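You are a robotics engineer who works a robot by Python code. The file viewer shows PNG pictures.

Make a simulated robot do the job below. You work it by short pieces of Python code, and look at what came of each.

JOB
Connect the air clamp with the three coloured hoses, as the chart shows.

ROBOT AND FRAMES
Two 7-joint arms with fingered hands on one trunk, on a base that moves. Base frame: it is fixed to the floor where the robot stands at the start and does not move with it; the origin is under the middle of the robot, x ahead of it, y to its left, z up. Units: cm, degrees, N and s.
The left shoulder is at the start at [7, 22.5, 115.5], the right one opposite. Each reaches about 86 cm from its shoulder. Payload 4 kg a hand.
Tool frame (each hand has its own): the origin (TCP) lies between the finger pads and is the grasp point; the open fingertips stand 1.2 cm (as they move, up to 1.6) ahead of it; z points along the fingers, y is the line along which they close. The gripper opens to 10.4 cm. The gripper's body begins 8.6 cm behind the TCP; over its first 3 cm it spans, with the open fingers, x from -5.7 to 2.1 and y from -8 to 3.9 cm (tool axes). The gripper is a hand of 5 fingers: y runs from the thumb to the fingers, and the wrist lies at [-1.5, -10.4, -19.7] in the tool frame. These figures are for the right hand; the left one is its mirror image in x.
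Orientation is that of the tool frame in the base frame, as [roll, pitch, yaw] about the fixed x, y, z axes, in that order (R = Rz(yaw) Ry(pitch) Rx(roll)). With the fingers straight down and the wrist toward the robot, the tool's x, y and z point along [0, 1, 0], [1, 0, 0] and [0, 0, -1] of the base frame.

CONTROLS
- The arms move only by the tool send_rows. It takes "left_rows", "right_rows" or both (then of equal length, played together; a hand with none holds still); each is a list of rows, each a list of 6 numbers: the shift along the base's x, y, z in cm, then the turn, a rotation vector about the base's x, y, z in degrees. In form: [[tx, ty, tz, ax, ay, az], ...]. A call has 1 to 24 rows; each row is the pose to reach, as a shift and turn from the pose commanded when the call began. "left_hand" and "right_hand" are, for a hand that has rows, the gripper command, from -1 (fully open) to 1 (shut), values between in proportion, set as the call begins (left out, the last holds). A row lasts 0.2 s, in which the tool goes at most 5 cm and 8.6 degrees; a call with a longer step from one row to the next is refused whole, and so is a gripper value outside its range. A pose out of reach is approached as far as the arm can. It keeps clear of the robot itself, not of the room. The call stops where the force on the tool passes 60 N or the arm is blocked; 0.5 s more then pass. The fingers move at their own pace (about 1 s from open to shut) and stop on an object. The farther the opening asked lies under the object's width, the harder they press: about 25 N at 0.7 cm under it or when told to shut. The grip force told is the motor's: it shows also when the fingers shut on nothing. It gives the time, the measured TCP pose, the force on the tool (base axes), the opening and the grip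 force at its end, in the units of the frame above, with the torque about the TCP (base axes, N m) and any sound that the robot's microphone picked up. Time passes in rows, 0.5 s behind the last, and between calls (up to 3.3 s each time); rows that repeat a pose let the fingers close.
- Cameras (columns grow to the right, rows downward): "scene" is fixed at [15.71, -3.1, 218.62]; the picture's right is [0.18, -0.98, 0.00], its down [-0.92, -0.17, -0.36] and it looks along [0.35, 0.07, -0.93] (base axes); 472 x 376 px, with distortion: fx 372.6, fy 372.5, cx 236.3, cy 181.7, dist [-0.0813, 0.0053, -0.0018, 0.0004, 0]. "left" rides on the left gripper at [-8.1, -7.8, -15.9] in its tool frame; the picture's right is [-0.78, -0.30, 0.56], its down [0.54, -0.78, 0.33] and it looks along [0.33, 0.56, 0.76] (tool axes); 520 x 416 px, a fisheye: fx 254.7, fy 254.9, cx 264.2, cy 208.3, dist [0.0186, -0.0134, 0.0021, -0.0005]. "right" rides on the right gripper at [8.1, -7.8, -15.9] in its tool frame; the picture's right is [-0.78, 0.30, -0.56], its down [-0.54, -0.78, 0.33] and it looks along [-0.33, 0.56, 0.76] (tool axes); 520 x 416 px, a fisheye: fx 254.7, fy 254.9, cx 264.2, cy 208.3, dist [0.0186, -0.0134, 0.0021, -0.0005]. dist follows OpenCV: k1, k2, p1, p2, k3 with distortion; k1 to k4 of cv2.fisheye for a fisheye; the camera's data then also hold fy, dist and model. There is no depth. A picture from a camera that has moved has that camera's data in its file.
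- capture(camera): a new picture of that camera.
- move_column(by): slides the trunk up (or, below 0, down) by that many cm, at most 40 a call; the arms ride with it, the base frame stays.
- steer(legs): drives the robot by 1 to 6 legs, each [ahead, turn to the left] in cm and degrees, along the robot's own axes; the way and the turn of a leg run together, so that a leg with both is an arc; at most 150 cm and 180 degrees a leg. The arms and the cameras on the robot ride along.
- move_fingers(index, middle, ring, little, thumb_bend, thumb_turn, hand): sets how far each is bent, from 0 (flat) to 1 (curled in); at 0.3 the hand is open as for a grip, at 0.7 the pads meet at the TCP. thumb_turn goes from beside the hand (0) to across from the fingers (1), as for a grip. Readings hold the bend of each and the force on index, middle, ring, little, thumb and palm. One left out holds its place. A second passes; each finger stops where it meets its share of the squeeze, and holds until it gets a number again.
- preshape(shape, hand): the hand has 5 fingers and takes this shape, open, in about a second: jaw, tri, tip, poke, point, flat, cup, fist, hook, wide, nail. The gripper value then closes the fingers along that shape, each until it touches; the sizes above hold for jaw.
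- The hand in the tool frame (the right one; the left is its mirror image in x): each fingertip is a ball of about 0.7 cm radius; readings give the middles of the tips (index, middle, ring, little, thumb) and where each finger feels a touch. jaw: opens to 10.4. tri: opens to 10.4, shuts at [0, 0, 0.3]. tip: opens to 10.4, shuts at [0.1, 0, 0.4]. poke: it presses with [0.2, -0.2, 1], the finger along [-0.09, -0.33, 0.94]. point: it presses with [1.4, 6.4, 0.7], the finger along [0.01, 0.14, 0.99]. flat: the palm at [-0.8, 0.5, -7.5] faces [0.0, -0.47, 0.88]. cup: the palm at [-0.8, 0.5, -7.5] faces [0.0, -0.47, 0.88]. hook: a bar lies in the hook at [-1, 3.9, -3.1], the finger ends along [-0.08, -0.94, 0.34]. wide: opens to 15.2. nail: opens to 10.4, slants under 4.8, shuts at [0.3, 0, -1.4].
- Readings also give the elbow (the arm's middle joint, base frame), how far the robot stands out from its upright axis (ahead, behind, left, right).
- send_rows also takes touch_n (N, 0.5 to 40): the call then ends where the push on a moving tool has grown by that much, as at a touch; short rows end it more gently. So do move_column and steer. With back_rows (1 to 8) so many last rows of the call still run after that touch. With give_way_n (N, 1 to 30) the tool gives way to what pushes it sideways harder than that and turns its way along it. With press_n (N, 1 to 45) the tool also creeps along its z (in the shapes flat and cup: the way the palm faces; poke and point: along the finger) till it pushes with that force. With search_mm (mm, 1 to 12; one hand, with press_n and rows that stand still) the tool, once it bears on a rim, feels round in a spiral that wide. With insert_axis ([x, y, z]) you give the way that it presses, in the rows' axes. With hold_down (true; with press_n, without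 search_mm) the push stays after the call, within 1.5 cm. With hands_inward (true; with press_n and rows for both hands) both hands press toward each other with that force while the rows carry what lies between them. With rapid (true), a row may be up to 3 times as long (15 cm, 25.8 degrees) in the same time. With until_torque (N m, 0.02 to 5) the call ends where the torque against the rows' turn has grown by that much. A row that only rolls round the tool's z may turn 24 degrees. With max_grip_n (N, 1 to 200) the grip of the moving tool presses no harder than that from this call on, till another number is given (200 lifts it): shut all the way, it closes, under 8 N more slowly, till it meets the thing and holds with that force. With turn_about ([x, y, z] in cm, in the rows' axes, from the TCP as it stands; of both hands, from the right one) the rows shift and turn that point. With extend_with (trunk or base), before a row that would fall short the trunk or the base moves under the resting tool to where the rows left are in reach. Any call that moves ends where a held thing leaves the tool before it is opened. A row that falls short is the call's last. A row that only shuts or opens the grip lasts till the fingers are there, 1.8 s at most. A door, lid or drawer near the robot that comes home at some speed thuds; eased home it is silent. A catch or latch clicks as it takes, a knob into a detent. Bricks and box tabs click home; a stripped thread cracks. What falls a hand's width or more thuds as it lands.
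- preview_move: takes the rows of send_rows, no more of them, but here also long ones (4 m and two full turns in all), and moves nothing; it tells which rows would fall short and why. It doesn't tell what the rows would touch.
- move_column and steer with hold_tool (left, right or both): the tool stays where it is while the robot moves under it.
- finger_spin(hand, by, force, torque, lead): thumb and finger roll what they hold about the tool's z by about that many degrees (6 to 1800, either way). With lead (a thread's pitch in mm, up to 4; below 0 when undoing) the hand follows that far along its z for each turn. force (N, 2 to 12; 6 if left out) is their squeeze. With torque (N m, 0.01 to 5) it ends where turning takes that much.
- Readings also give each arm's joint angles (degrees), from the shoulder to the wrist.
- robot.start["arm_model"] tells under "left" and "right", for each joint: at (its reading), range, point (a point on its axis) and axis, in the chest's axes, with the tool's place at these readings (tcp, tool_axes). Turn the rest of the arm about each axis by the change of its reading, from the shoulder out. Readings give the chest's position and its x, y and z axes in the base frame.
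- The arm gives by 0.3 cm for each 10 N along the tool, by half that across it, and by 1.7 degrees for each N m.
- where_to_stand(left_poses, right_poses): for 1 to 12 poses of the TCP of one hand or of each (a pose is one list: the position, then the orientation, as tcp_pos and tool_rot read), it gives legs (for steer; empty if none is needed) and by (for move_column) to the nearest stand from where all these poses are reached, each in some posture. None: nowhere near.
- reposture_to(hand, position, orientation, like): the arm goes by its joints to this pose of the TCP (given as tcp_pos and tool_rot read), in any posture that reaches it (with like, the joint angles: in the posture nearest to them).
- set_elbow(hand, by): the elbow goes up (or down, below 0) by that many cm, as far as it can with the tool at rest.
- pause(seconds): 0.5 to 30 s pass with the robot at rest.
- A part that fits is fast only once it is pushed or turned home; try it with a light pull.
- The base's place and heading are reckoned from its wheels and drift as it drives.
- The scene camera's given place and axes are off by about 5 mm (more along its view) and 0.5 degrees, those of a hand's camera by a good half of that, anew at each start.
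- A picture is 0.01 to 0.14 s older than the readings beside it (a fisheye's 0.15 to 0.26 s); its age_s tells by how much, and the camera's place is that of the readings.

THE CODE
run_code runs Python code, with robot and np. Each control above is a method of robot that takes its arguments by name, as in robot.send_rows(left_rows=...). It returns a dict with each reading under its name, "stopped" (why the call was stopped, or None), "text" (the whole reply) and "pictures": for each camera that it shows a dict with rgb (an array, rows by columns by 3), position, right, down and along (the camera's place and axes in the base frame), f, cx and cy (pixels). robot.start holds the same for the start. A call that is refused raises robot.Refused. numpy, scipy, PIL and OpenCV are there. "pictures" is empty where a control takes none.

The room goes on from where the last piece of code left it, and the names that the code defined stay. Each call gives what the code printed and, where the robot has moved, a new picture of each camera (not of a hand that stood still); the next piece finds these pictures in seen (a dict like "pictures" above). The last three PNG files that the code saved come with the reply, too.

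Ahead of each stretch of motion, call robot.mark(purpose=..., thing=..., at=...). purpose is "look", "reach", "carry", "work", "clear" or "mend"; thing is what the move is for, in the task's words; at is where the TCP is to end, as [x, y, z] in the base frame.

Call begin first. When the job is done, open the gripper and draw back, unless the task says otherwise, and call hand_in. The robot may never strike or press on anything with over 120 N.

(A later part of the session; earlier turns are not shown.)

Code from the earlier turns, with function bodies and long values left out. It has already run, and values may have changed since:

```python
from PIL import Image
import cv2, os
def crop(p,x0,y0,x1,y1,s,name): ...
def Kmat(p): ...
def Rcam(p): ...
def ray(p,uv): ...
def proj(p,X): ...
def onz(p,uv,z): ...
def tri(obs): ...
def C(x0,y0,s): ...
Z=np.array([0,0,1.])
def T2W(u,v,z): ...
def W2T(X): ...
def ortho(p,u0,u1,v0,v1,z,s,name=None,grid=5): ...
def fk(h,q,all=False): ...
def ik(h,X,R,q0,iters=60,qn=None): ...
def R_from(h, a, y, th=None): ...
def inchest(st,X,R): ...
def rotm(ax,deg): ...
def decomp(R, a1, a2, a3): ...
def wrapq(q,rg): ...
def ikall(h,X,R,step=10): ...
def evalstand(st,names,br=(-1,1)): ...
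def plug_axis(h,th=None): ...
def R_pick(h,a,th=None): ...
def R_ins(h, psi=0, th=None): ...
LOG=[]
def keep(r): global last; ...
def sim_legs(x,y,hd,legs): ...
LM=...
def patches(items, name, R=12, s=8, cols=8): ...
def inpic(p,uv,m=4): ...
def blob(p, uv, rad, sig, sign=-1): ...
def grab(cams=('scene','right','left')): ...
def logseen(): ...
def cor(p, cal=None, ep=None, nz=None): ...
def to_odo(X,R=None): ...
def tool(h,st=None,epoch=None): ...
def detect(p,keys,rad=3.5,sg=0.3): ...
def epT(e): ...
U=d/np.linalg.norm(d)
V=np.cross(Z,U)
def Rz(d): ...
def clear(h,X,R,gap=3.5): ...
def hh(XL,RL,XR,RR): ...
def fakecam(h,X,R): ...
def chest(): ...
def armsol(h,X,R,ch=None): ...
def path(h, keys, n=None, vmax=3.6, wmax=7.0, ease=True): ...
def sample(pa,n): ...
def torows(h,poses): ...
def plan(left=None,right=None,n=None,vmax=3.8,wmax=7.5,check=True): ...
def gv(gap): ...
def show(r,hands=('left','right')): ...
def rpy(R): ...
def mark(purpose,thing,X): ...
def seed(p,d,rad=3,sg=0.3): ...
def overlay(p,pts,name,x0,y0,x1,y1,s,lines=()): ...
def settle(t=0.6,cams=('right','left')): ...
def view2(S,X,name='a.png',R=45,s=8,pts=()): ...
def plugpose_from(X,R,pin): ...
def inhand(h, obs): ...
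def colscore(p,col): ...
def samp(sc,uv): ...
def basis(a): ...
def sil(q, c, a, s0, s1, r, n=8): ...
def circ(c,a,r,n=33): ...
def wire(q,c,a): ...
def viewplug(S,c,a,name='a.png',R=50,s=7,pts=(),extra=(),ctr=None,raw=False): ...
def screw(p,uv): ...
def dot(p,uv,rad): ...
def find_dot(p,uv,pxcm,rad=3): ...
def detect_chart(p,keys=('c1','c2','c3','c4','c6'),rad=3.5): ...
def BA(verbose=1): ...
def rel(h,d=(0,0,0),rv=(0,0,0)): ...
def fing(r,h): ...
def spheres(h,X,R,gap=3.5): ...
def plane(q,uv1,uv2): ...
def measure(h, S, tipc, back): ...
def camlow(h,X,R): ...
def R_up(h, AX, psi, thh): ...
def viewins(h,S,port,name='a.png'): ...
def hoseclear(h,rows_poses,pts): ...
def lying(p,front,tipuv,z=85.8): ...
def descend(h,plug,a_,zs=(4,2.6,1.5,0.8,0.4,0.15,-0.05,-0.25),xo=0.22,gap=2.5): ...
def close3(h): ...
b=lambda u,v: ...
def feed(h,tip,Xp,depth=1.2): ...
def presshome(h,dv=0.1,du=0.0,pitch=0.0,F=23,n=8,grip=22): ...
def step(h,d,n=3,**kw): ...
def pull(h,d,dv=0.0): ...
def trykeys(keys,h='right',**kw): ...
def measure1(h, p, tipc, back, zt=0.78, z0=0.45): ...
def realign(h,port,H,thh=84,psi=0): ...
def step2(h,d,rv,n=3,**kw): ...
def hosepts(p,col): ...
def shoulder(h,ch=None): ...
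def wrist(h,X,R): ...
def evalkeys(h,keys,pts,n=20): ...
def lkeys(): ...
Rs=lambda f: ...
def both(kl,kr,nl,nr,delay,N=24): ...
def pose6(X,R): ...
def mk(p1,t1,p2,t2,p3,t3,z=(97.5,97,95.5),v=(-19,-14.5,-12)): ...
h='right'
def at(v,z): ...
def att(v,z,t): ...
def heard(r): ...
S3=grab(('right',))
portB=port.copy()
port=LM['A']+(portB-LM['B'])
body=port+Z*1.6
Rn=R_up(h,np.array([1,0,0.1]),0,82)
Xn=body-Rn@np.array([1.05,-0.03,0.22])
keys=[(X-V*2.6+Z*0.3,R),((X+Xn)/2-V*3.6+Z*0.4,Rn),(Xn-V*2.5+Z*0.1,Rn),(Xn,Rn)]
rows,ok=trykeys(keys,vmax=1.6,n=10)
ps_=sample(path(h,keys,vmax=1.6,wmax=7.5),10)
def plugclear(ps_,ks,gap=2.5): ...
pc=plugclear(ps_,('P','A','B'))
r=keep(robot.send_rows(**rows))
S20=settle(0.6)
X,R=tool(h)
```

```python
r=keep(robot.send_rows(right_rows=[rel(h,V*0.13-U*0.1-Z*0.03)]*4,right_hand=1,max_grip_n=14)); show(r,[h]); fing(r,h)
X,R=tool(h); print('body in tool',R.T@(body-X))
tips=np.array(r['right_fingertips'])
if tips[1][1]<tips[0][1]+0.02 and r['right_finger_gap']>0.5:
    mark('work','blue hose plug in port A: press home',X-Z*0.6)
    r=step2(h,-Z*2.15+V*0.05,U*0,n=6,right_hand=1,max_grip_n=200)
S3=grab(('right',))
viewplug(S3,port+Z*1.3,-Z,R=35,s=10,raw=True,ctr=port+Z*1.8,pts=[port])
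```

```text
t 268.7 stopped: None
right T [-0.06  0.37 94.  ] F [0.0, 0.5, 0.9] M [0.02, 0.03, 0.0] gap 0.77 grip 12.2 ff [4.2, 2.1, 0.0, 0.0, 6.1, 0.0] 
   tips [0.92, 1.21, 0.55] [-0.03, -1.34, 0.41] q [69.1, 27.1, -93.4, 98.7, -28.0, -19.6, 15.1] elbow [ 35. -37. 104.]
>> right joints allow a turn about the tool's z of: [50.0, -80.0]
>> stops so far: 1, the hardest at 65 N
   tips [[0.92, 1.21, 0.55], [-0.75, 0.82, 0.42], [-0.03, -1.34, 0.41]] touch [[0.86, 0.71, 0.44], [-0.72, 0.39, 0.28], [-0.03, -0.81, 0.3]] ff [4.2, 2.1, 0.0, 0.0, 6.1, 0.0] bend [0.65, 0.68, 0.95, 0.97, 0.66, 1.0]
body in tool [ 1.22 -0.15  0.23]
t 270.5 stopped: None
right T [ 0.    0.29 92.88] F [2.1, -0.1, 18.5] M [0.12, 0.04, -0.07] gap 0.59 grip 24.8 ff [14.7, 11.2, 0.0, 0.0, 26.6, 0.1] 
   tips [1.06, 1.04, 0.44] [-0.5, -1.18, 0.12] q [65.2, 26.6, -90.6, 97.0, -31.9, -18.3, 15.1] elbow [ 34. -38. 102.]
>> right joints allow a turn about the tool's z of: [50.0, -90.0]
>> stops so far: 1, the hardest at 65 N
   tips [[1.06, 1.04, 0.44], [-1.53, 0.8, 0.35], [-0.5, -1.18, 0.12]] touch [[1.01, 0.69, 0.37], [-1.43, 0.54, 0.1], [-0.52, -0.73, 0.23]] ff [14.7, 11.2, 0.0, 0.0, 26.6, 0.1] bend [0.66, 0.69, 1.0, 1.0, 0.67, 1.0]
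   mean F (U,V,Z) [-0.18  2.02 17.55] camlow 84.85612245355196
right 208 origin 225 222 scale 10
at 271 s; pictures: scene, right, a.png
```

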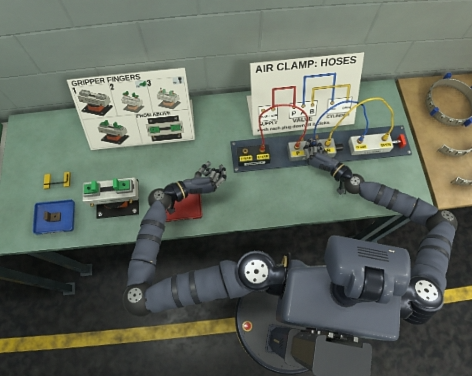

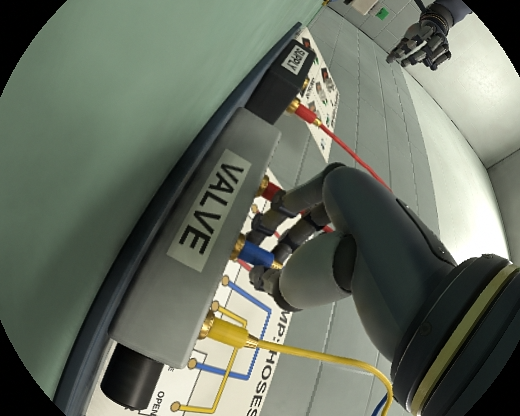

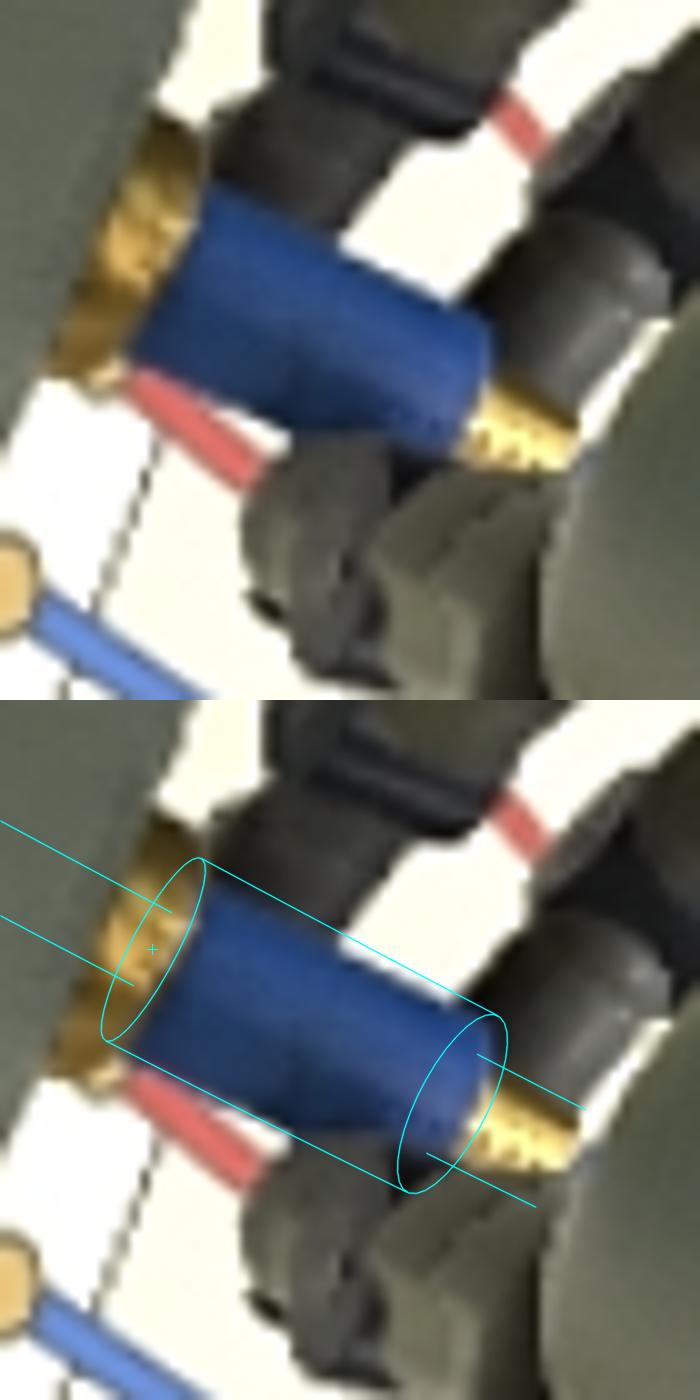

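```python
X,R=tool(h); mark('mend','blue hose plug in port A: light pull, lift if it is free',X+Z*1.5)
r=pull(h,2.5,0.05); F=np.array(r['right_mean force']); pics=[grab(('right',))['right']]
for i in range(2):
    if F[2]<-8.5 or r['right_finger_gap']<0.35: break
    r=step(h,Z*0.45,n=1); F=np.array(r['right_mean force']); pics.append(grab(('right',))['right'])
ims=[]
for p in pics:
    q=cor(p); uv=proj(q,port+Z*1.5); x0,y0=int(uv[0])-30,int(uv[1])-30
    ims.append(np.vstack([overlay(p,(),None,x0,y0,x0+60,y0+60,8),overlay(p,[port],None,x0,y0,x0+60,y0+60,8,wire(q,port+Z*1.3,-Z))]))
Image.fromarray(np.hstack(ims)).save('a.png')
```

```text
t 272.0 stopped: None
right T [ 0.02  0.64 93.9 ] F [2.1, -1.7, -6.6] M [-0.02, -0.02, -0.04] gap 0.53 grip 25.1 ff [11.9, 5.5, 0.0, 0.0, 22.7, 0.0] 
   tips [1.12, 1.06, 0.46] [0.15, -1.06, 0.26] q [69.3, 27.0, -93.3, 98.5, -27.1, -19.6, 14.3] elbow [ 35. -37. 104.]
>> right joints allow a turn about the tool's z of: [50.0, -80.0]
>> stops so far: 1, the hardest at 65 N
   tips [[1.12, 1.06, 0.46], [-1.44, 0.6, 0.19], [0.15, -1.06, 0.26]] touch [[1.19, 0.72, 0.28], [-1.0, 0.3, 0.03], [0.14, -0.62, 0.15]] ff [11.9, 5.5, 0.0, 0.0, 22.7, 0.0] bend [0.65, 0.71, 1.0, 1.0, 0.67, 1.0]
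   mean F (U,V,Z) [ 1.27 -0.05 -7.63]
t 272.9 stopped: None
right T [-0.02  0.74 94.12] F [2.2, -1.6, -13.6] M [-0.03, -0.06, 0.03] gap 0.53 grip 25.2 ff [11.1, 4.4, 0.1, 0.0, 22.8, 0.1] 
   tips [1.12, 1.06, 0.46] [0.32, -1.09, 0.29] q [69.8, 26.9, -93.5, 98.7, -26.5, -19.7, 14.2] elbow [ 35. -37. 104.]
>> right joints allow a turn about the tool's z of: [50.0, -80.0]
>> stops so far: 1, the hardest at 65 N
   tips [[1.12, 1.06, 0.46], [-1.43, 0.46, 0.17], [0.32, -1.09, 0.29]] touch [[1.14, 0.72, 0.27], [-0.88, 0.34, -0.03], [0.38, -0.66, -0.04]] ff [11.1, 4.4, 0.1, 0.0, 22.8, 0.1] bend [0.66, 0.71, 1.0, 1.0, 0.67, 1.0]
   mean F (U,V,Z) [  2.52   1.36 -13.28]
at 273 s; pictures: scene, right, left, a.png
```

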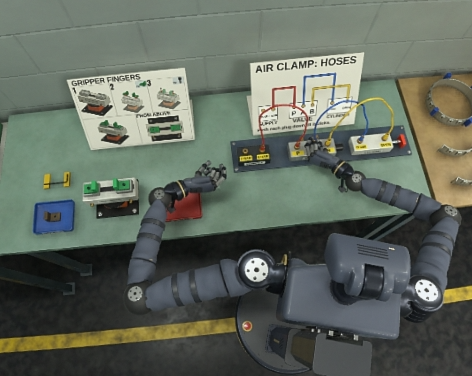

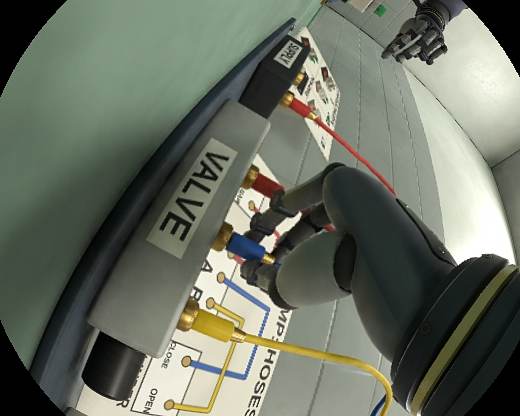

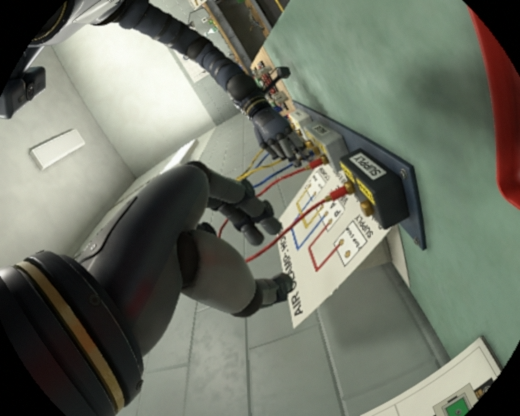

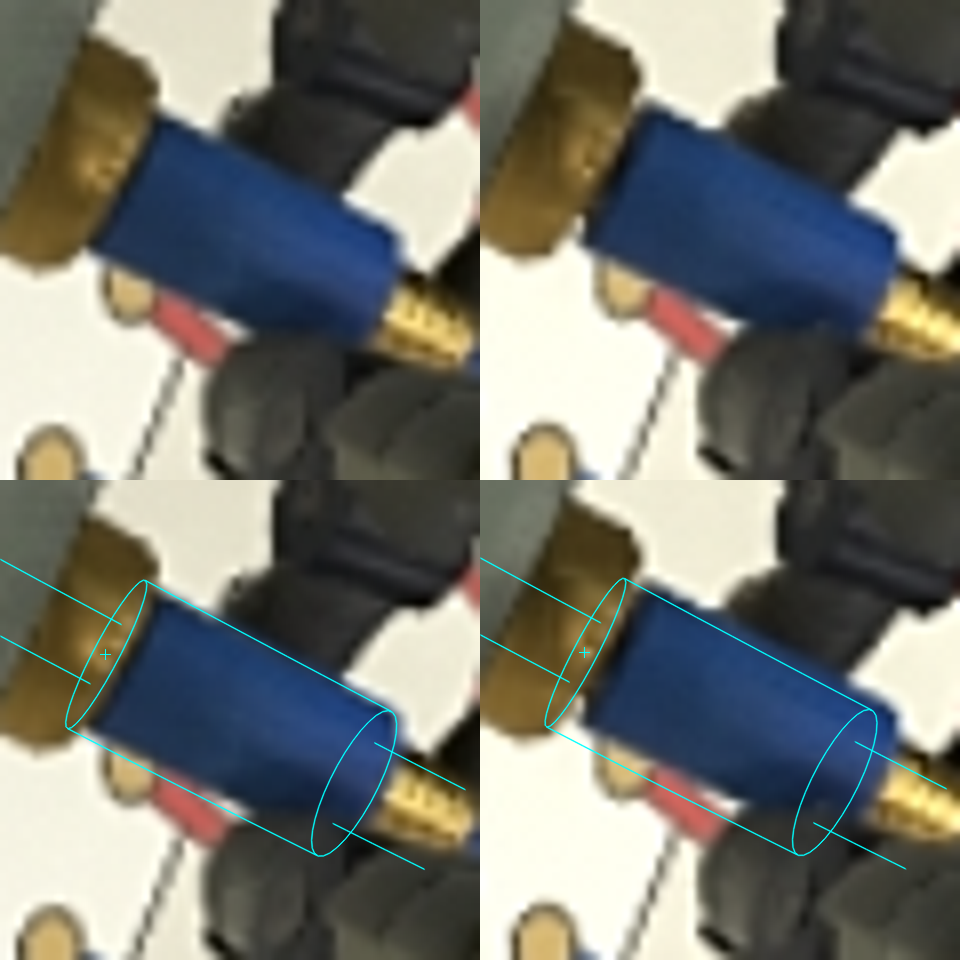

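```python
X,R=tool(h); mark('work','blue hose plug in port A: press home',X-Z*1.1)
r=step2(h,-Z*2.85-V*0.0,U*0,n=6)
S3=grab(('right',))
viewplug(S3,port+Z*1.3,-Z,R=35,s=10,raw=True,ctr=port+Z*1.8,pts=[port])
```

```text
t 274.6 stopped: None
right T [ 0.26  1.42 93.07] F [10.3, 1.3, 14.9] M [0.21, 0.16, 0.01] gap 0.48 grip 24.7 ff [13.4, 7.9, 0.1, 0.0, 20.4, 0.0] 
   tips [0.99, 0.97, 0.42] [-0.37, -0.52, 0.12] q [65.1, 26.2, -89.6, 95.7, -31.3, -17.2, 14.5] elbow [ 35. -38. 102.]
>> right joints allow a turn about the tool's z of: [50.0, -90.0]
>> stops so far: 1, the hardest at 65 N
   tips [[0.99, 0.97, 0.42], [-1.26, 0.25, 0.08], [-0.37, -0.52, 0.12]] touch [[1.05, 0.87, -0.27], [-1.06, 0.4, -0.38], [-0.49, -0.28, -0.49]] ff [13.4, 7.9, 0.1, 0.0, 20.4, 0.0] bend [0.68, 0.72, 1.0, 1.0, 0.68, 1.0]
   mean F (U,V,Z) [ 2.26 11.32 15.4 ] camlow 85.04218506014838
right 211 origin 229 217 scale 10
at 275 s; pictures: scene, right, a.png
```

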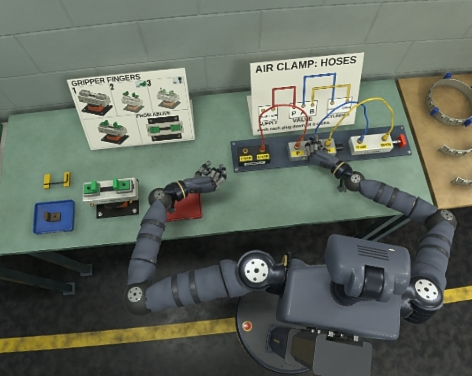

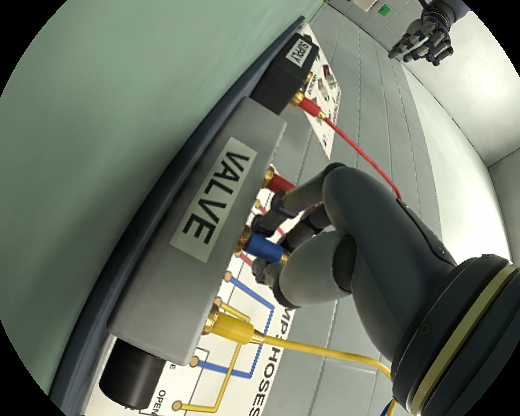

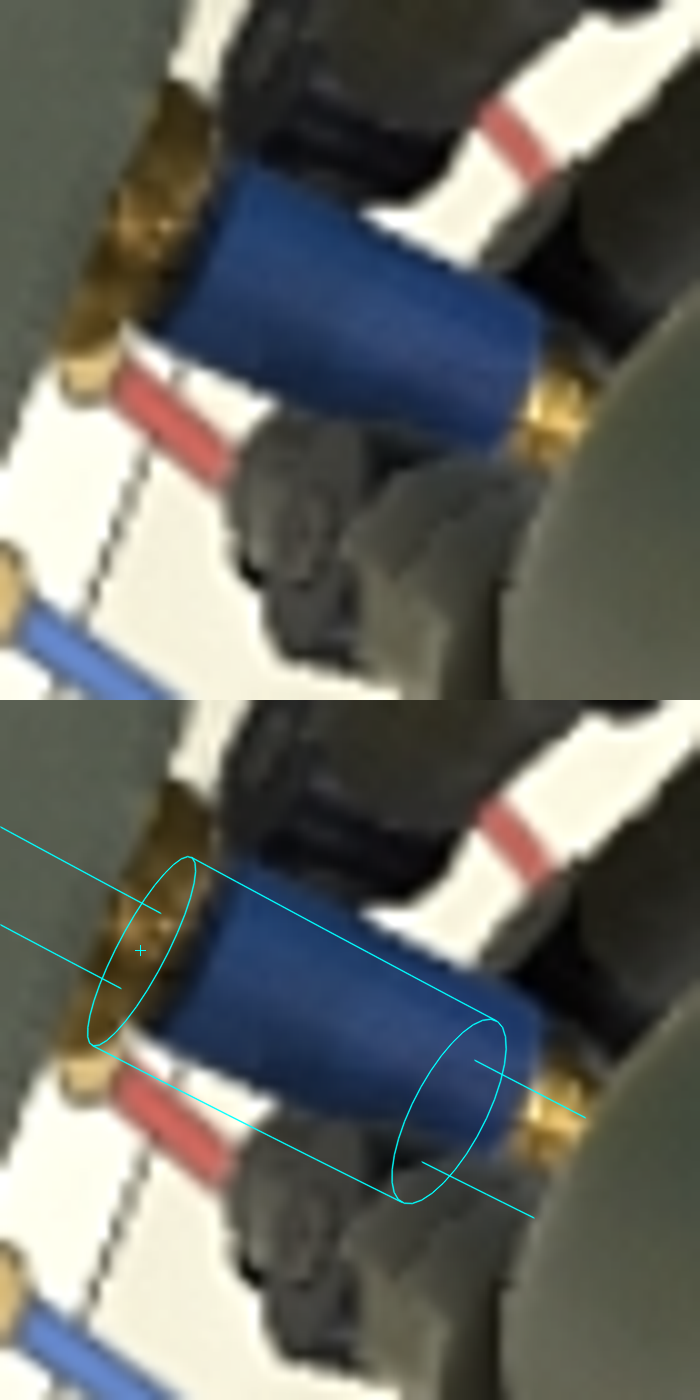

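```python
body=port+Z*1.55; Xn=body-Rn@np.array([1.0,-0.03,0.3])
mark('mend','blue hose plug in port A: grip it anew',Xn)
r=keep(robot.send_rows(right_rows=[rel(h,Z*0.5+V*0.3),rel(h,Z*1.1+V*0.3),rel(h,Z*1.6+V*0.05),rel(h,Z*1.9-V*0.12)],right_hand=gv(2.6))); show(r,[h]); fing(r,h)
S21=settle(0.6,('right',))
viewplug(S21,body,-Z,R=35,s=10,raw=True,ctr=port+Z*1.8,pts=[port])
X,R=tool(h); print('body in tool',R.T@(body-X),R.T@-Z)
```

```text
t 276.0 stopped: None
right T [-0.06  0.55 93.73] F [0.2, 0.7, 0.6] M [-0.02, -0.01, -0.01] gap 2.71 grip 0.0 ff [0.1, 0.0, 0.0, 0.0, 0.0, 0.0] 
   tips [0.82, 2.0, 0.45] [-0.02, -2.22, 0.23] q [68.4, 26.9, -92.9, 98.1, -28.7, -19.1, 15.1] elbow [ 35. -37. 104.]
>> right joints allow a turn about the tool's z of: [50.0, -80.0]
>> stops so far: 1, the hardest at 65 N
   tips [[0.82, 2.0, 0.45], [-0.9, 2.04, 0.4], [-0.02, -2.22, 0.23]] touch [] ff [0.1, 0.0, 0.0, 0.0, 0.0, 0.0] bend [0.6, 0.6, 0.98, 0.98, 0.59, 1.0]
right 212 origin 216 219 scale 10
body in tool [ 1.05 -0.05  0.15] [0.99 0.   0.14]
at 277 s; pictures: scene, right, a.png
```

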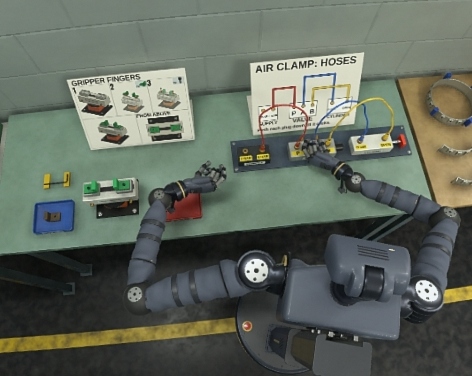

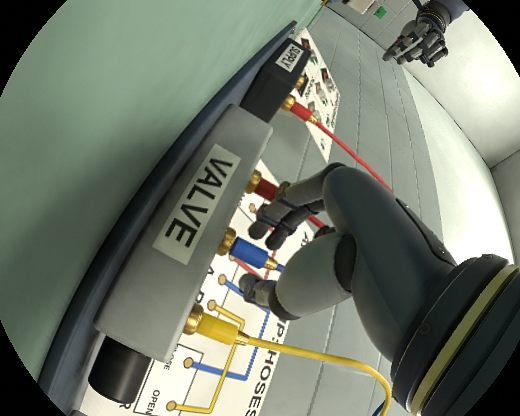

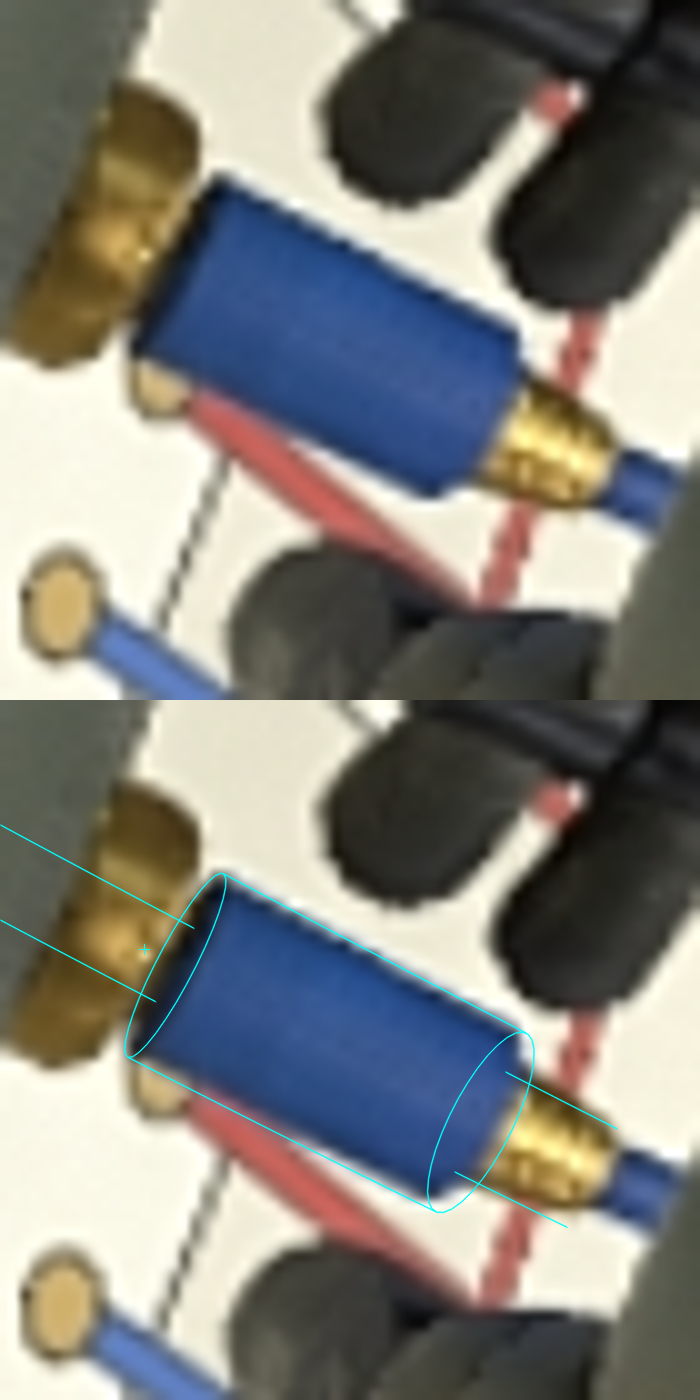

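```python
r=keep(robot.send_rows(right_rows=[rel(h,-V*0.17+U*0.03-Z*0.05)]*5,right_hand=1,max_grip_n=14)); show(r,[h]); fing(r,h)
X,R=tool(h); print('body in tool',R.T@(body-X))
tips=np.array(r['right_fingertips'])
if tips[1][1]<tips[0][1]+0.02 and r['right_finger_gap']>0.5:
    mark('work','blue hose plug in port A: press home',X-Z*0.6)
    r=step2(h,-Z*2.0+V*0.03,U*0,n=6,right_hand=1,max_grip_n=200)
S3=grab(('right',))
viewplug(S3,port+Z*1.3,-Z,R=35,s=10,raw=True,ctr=port+Z*1.8,pts=[port])
```

```text
t 278.1 stopped: None
right T [ 0.04  0.31 93.68] F [0.6, 0.0, -0.2] M [0.03, 0.01, 0.01] gap 0.89 grip 13.3 ff [6.7, 5.3, 0.0, 0.1, 12.6, 0.0] 
   tips [0.94, 1.21, 0.41] [0.01, -1.17, 0.24] q [68.4, 27.1, -93.1, 98.6, -28.5, -19.5, 14.9] elbow [ 35. -37. 104.]
>> right joints allow a turn about the tool's z of: [50.0, -80.0]
>> stops so far: 1, the hardest at 65 N
   tips [[0.94, 1.21, 0.41], [-0.93, 0.88, 0.25], [0.01, -1.17, 0.24]] touch [[0.94, 0.65, 0.49], [-0.84, 0.52, 0.22], [-0.05, -0.58, 0.27]] ff [6.7, 5.3, 0.0, 0.1, 12.6, 0.0] bend [0.66, 0.69, 0.98, 0.99, 0.66, 1.0]
body in tool [ 0.95 -0.05  0.25]
t 279.9 stopped: None
right T [ 0.01  0.31 92.92] F [0.1, -2.0, 18.8] M [0.09, -0.03, 0.0] gap 0.67 grip 25.2 ff [13.1, 10.9, 0.1, 0.1, 25.7, 0.0] 
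   tips [0.77, 1.06, 0.44] [-0.36, -1.19, 0.16] q [64.9, 26.7, -90.5, 97.1, -32.1, -18.2, 14.9] elbow [ 34. -38. 102.]
>> right joints allow a turn about the tool's z of: [50.0, -90.0]
>> stops so far: 1, the hardest at 65 N
   tips [[0.77, 1.06, 0.44], [-1.46, 0.78, 0.42], [-0.36, -1.19, 0.16]] touch [[0.79, 0.74, 0.4], [-1.38, 0.29, 0.29], [-0.41, -0.65, 0.2]] ff [13.1, 10.9, 0.1, 0.1, 25.7, 0.0] bend [0.67, 0.68, 1.0, 1.0, 0.66, 1.0]
   mean F (U,V,Z) [ 1.28 -0.18 18.8 ] camlow 84.94550407180608
right 213 origin 224 223 scale 10
at 280 s; pictures: scene, right, a.png
```

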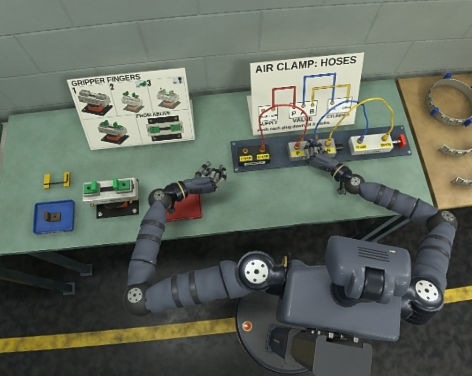

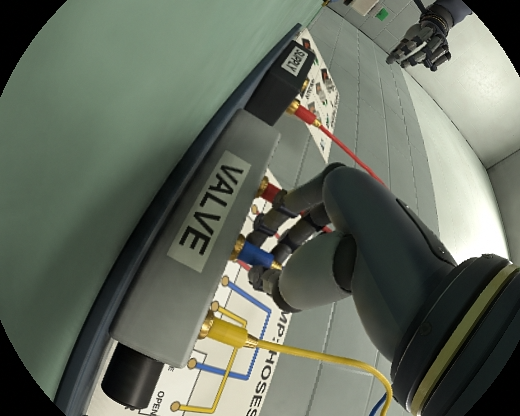

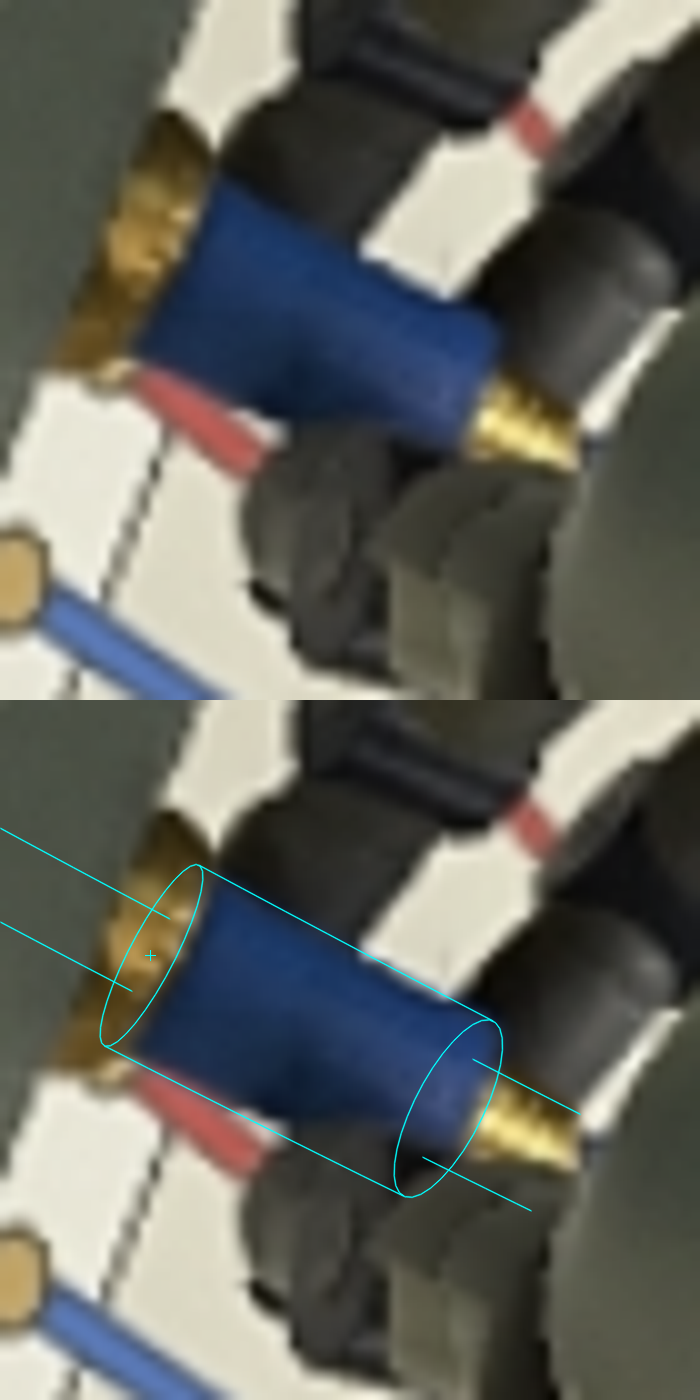

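```python
X,R=tool(h); mark('clear','blue hose plug in port A',T2W(12,-16,101))
r=keep(robot.send_rows(right_rows=[rel(h,Z*0.5),rel(h,Z*1.1),rel(h,Z*1.6-V*0.3),rel(h,Z*2.2-V*1.5),rel(h,Z*3.0-V*3.5),rel(h,Z*3.8-V*5.5+U*0.5)],right_hand=gv(2.8))); show(r,[h]); fing(r,h)
S22=settle(0.6,('right',))
p=S22['right']; ims=[]
for k in ('P','A','B'):
    q=cor(p); uv=proj(q,LM[k]+Z*1.0); x0,y0=int(uv[0])-22,int(uv[1])-22
    ims.append(np.vstack([overlay(p,(),None,x0,y0,x0+44,y0+44,10),overlay(p,[LM[k]],None,x0,y0,x0+44,y0+44,10,wire(q,LM[k]+Z*1.3,-Z))]))
Image.fromarray(np.hstack(ims)).save('a.png')
```

```text
t 281.6 stopped: None
right T [ 0.15 -5.36 95.48] F [-0.1, 0.5, -0.5] M [0.01, -0.02, 0.02] gap 2.83 grip 0.1 ff [0.0, 0.0, 0.0, 0.0, 0.0, 0.0] 
   tips [0.89, 2.17, 0.44] [0.0, -2.22, 0.33] q [71.3, 32.8, -96.9, 112.5, -24.8, -27.9, 12.3] elbow [ 38. -39. 106.]
>> right joints allow a turn about the tool's z of: [40.0, -80.0]
>> stops so far: 1, the hardest at 65 N
   tips [[0.89, 2.17, 0.44], [-0.86, 2.04, 0.37], [0.0, -2.22, 0.33]] touch [] ff [0.0, 0.0, 0.0, 0.0, 0.0, 0.0] bend [0.59, 0.59, 0.95, 0.96, 0.59, 1.0]
at 282 s; pictures: scene, right, a.png
```

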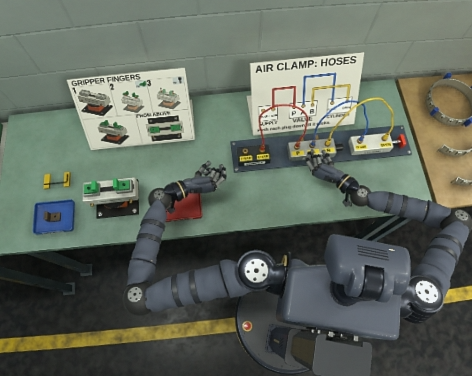

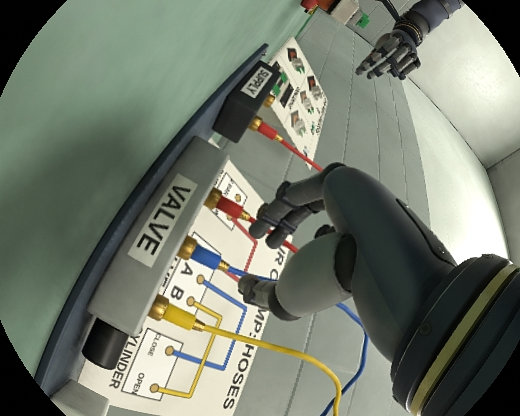

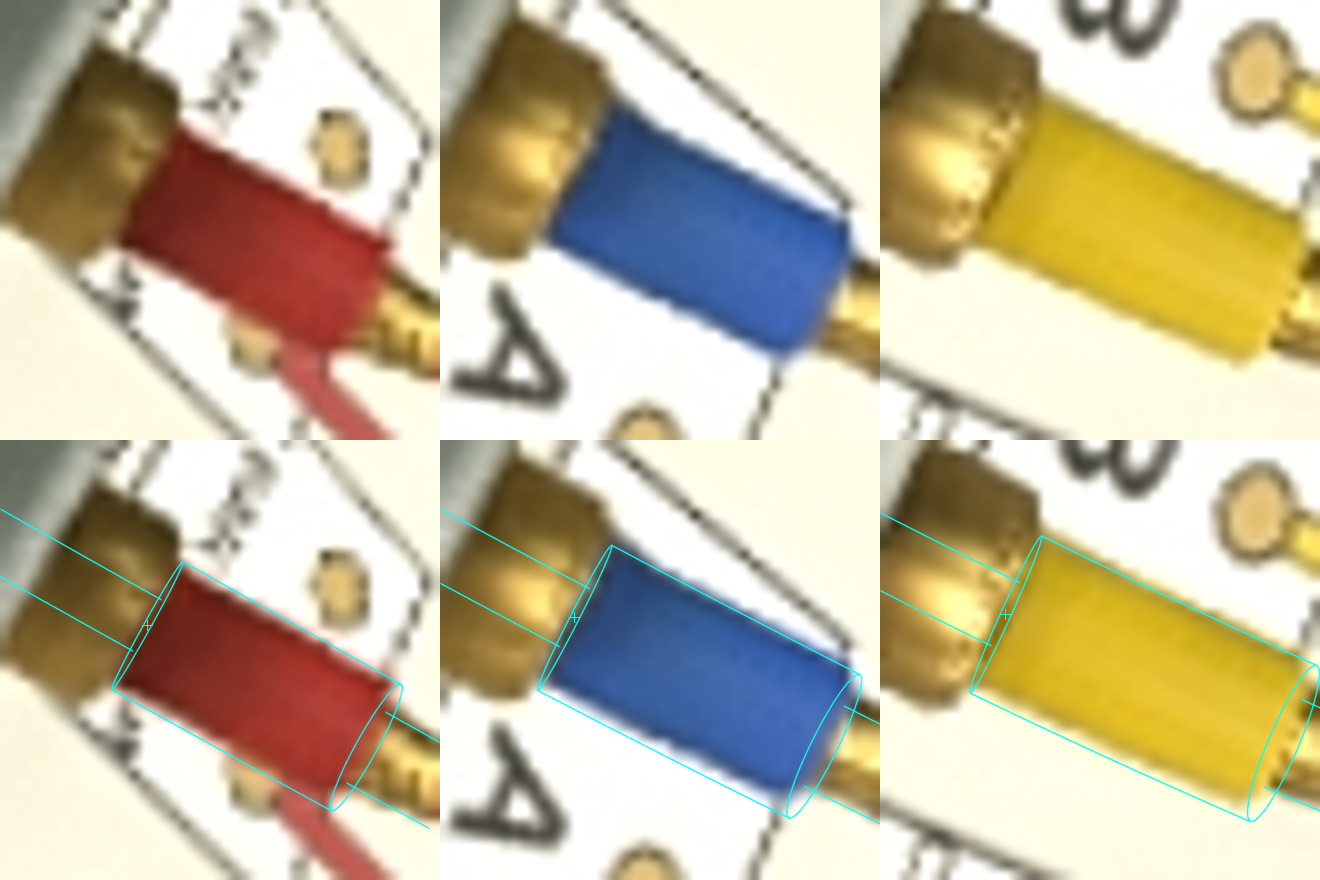

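```python
X,R=tool(h); Rw=R_ins(h,-5,78); Xw=T2W(15,-15,103)
keys=[(T2W(5,-10.5,99),R_ins(h,-2,80)),(Xw,Rw)]
rows,ok=trykeys(keys)
if ok:
    mark('clear','the hoses and the air clamp',Xw)
    r=keep(robot.send_rows(**rows,right_hand=-1)); show(r)
    S23=settle(1.0,('right','left','scene'))
    p=S23['right']; detect_chart(p,('c3','c4')); BA(0); ims=[]
    for k in ('6bar','P','A','B','close','open'):
        q=cor(p); uv=proj(q,LM[k]+Z*1.0); x0,y0=int(uv[0])-18,int(uv[1])-18
        ims.append(overlay(p,(),None,x0,y0,x0+36,y0+36,12))
    Image.fromarray(np.vstack([np.hstack(ims[:3]),np.hstack(ims[3:])])).save('a.png')
    crop(S23['scene'],215,50,425,200,6,'b.png'); crop(p,0,0,520,416,2,'c.png')
```

```text
right clear {'table': (3.7, 14), 'valve': (4.8, 0)}
n 7 hand-hand 30.7
every row is in reach
t 284.0 stopped: None
left T [-37.88  -9.35 101.43] F [-0.5, 0.3, 0.2] M [-0.03, 0.01, 0.01] gap 2.85 grip 0.1 ff [0.0, 0.1, 0.0, 0.1, 0.0, 0.1] 
   tips [-1.01, 2.16, 0.42] [-0.05, -2.3, 0.28] q [100.4, 118.0, -110.5, 113.7, -14.5, 50.7, 4.4] elbow [-61. -52. 112.]
right T [ 15.61 -14.78 102.94] F [0.5, -0.4, -0.2] M [0.0, 0.02, 0.01] gap 10.32 grip 0.0 ff [0.1, 0.0, 0.0, 0.0, 0.1, 0.0] 
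   tips [0.81, 5.66, 0.28] [-0.01, -5.98, 0.19] q [86.2, 68.2, -100.9, 134.7, -9.7, -17.6, 8.7] elbow [ 47. -55. 113.]
>> right joints allow a turn about the tool's z of: [180.0, -140.0]
>> stops so far: 1, the hardest at 65 N
at 285 s; pictures: scene, right, a.png, b.png, c.png
```

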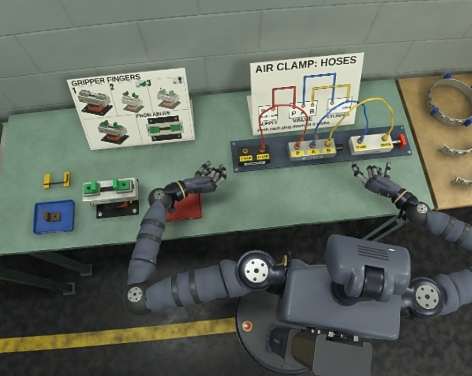

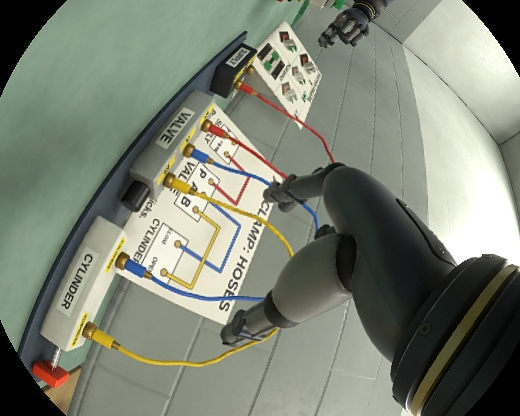

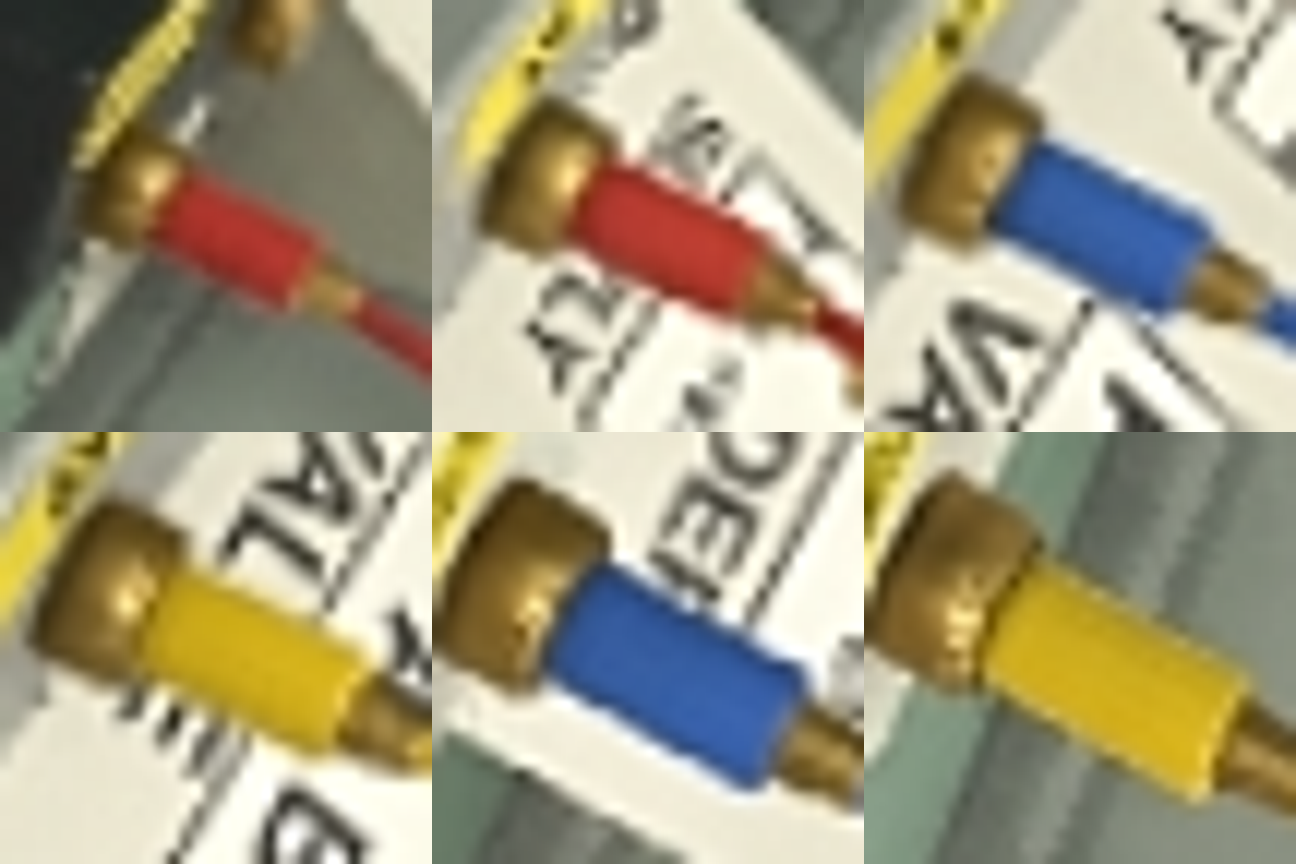

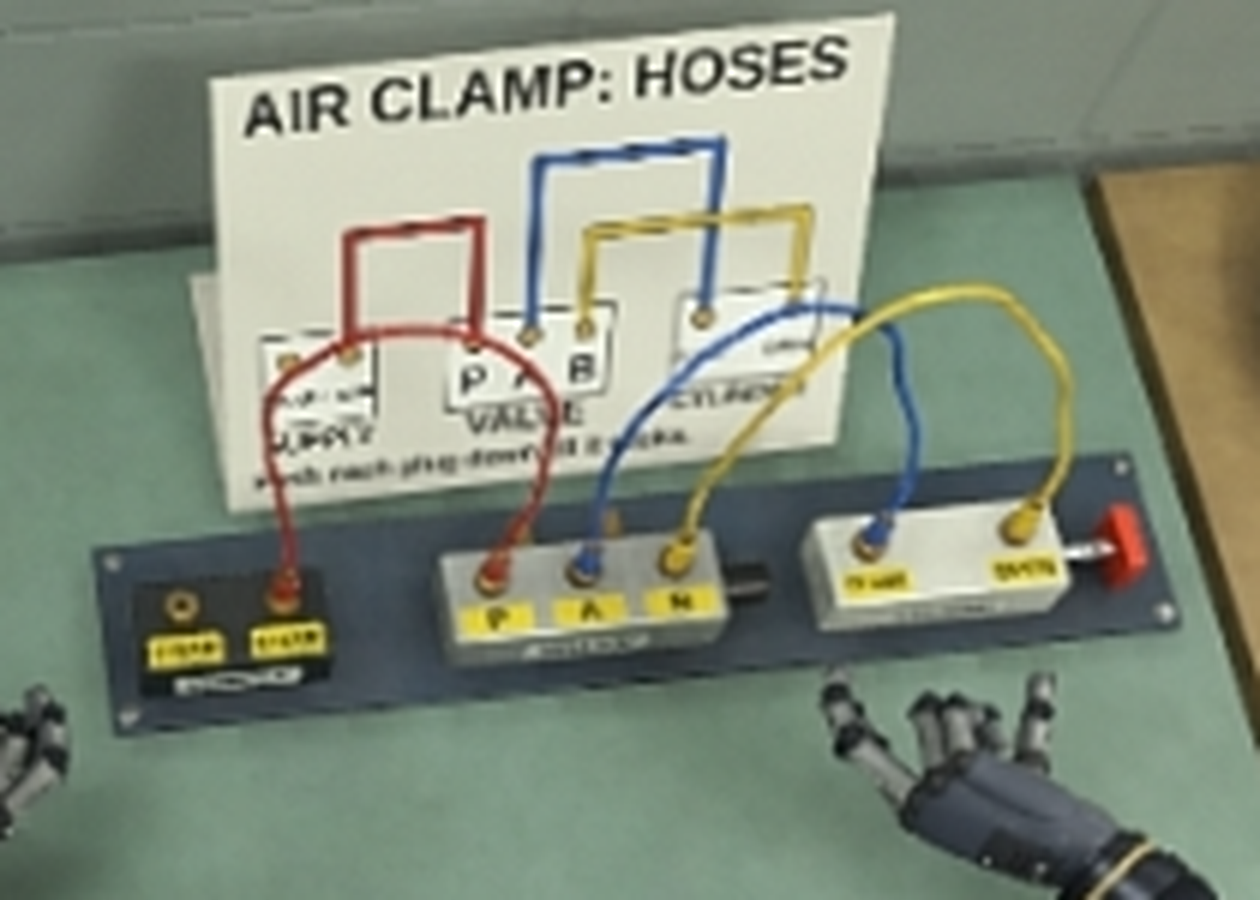

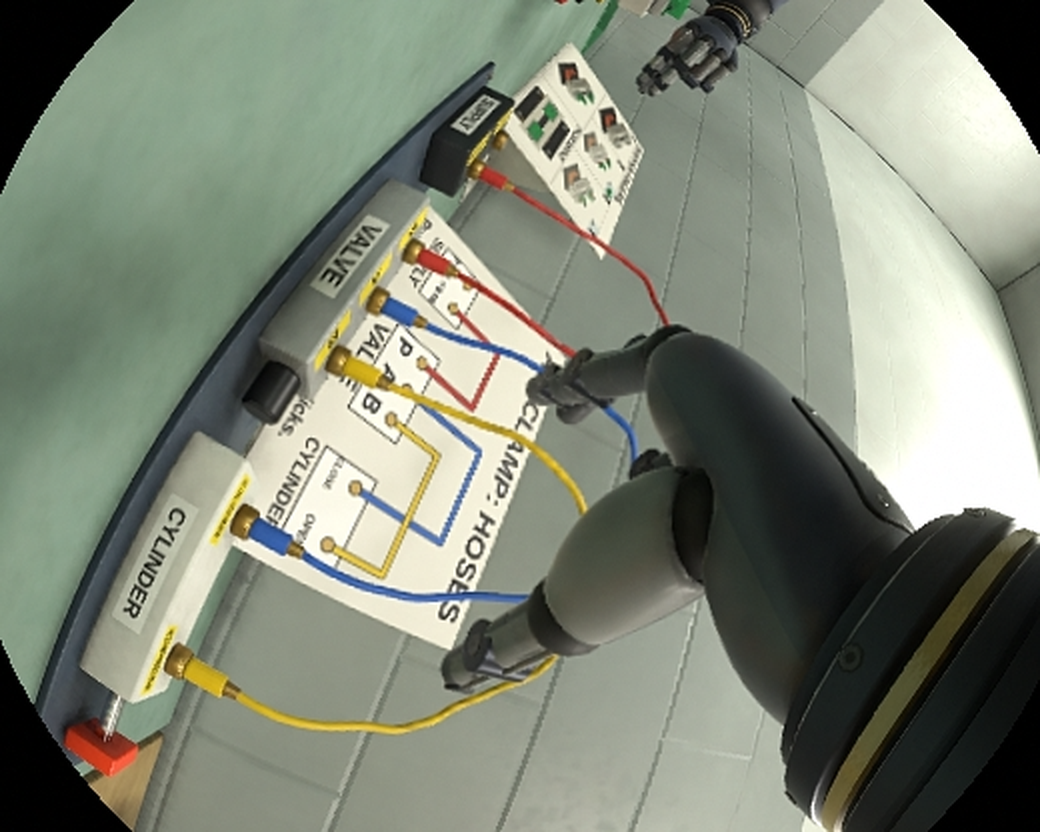

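```python
ims=[np.asarray(grab(('right',))['right']['rgb']).astype(float) for i in range(4)]
pm=dict(S23['right']); pm['rgb']=np.mean(ims,0); q=cor(pm)
def axial(k):
    zs=np.arange(-1.0,3.6,0.02); im=pm['rgb'].astype(np.float32); out=[]
    tow=(q['position']-LM[k])*[1,1,0]; tow/=np.linalg.norm(tow)
    uv=proj(q,LM[k]+tow*0.75+Z*zs[:,None]).astype(np.float32)
    col=cv2.remap(im,uv[None,:,0],uv[None,:,1],cv2.INTER_CUBIC)[0]
    return zs,col
rowsim=[]
for k in ('P','A','B','close','open'):
    zs,col=axial(k); b=col[np.abs(zs-1.3)<0.5].mean(0); d=np.linalg.norm(col/col.sum(1,keepdims=True)-b/b.sum(),axis=1)
    thr=0.5*np.median(d[(zs>2.95)&(zs<3.3)]); i=np.argmax((zs>1.5)&(d>thr)); print(k,'rear end of body over the port: %.2f'%zs[i])
    rowsim.append(np.repeat(np.repeat(np.clip(col,0,255)[None],50,0),4,1))
Image.fromarray(np.vstack(rowsim).astype(np.uint8)).save('a.png')
first=robot.start['pictures']['scene']['rgb']
Image.fromarray(np.vstack([np.asarray(first)[30:260],np.asarray(S23['scene']['rgb'])[30:260]]).astype(np.uint8)).resize((472*3,460*3),Image.LANCZOS).save('b.png')
lab=[ortho(cor(LOG[154]),14,34,-5,4,90.1,36,None,grid=0),ortho(q,14,34,-5,4,90.1,36,None,grid=0)]
Image.fromarray(np.vstack(lab)).save('c.png')
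```

```text
P rear end of body over the port: 2.58
A rear end of body over the port: 2.62
B rear end of body over the port: 2.46
close rear end of body over the port: 2.64
open rear end of body over the port: 2.52
at 285 s; pictures: a.png, b.png, c.png
```

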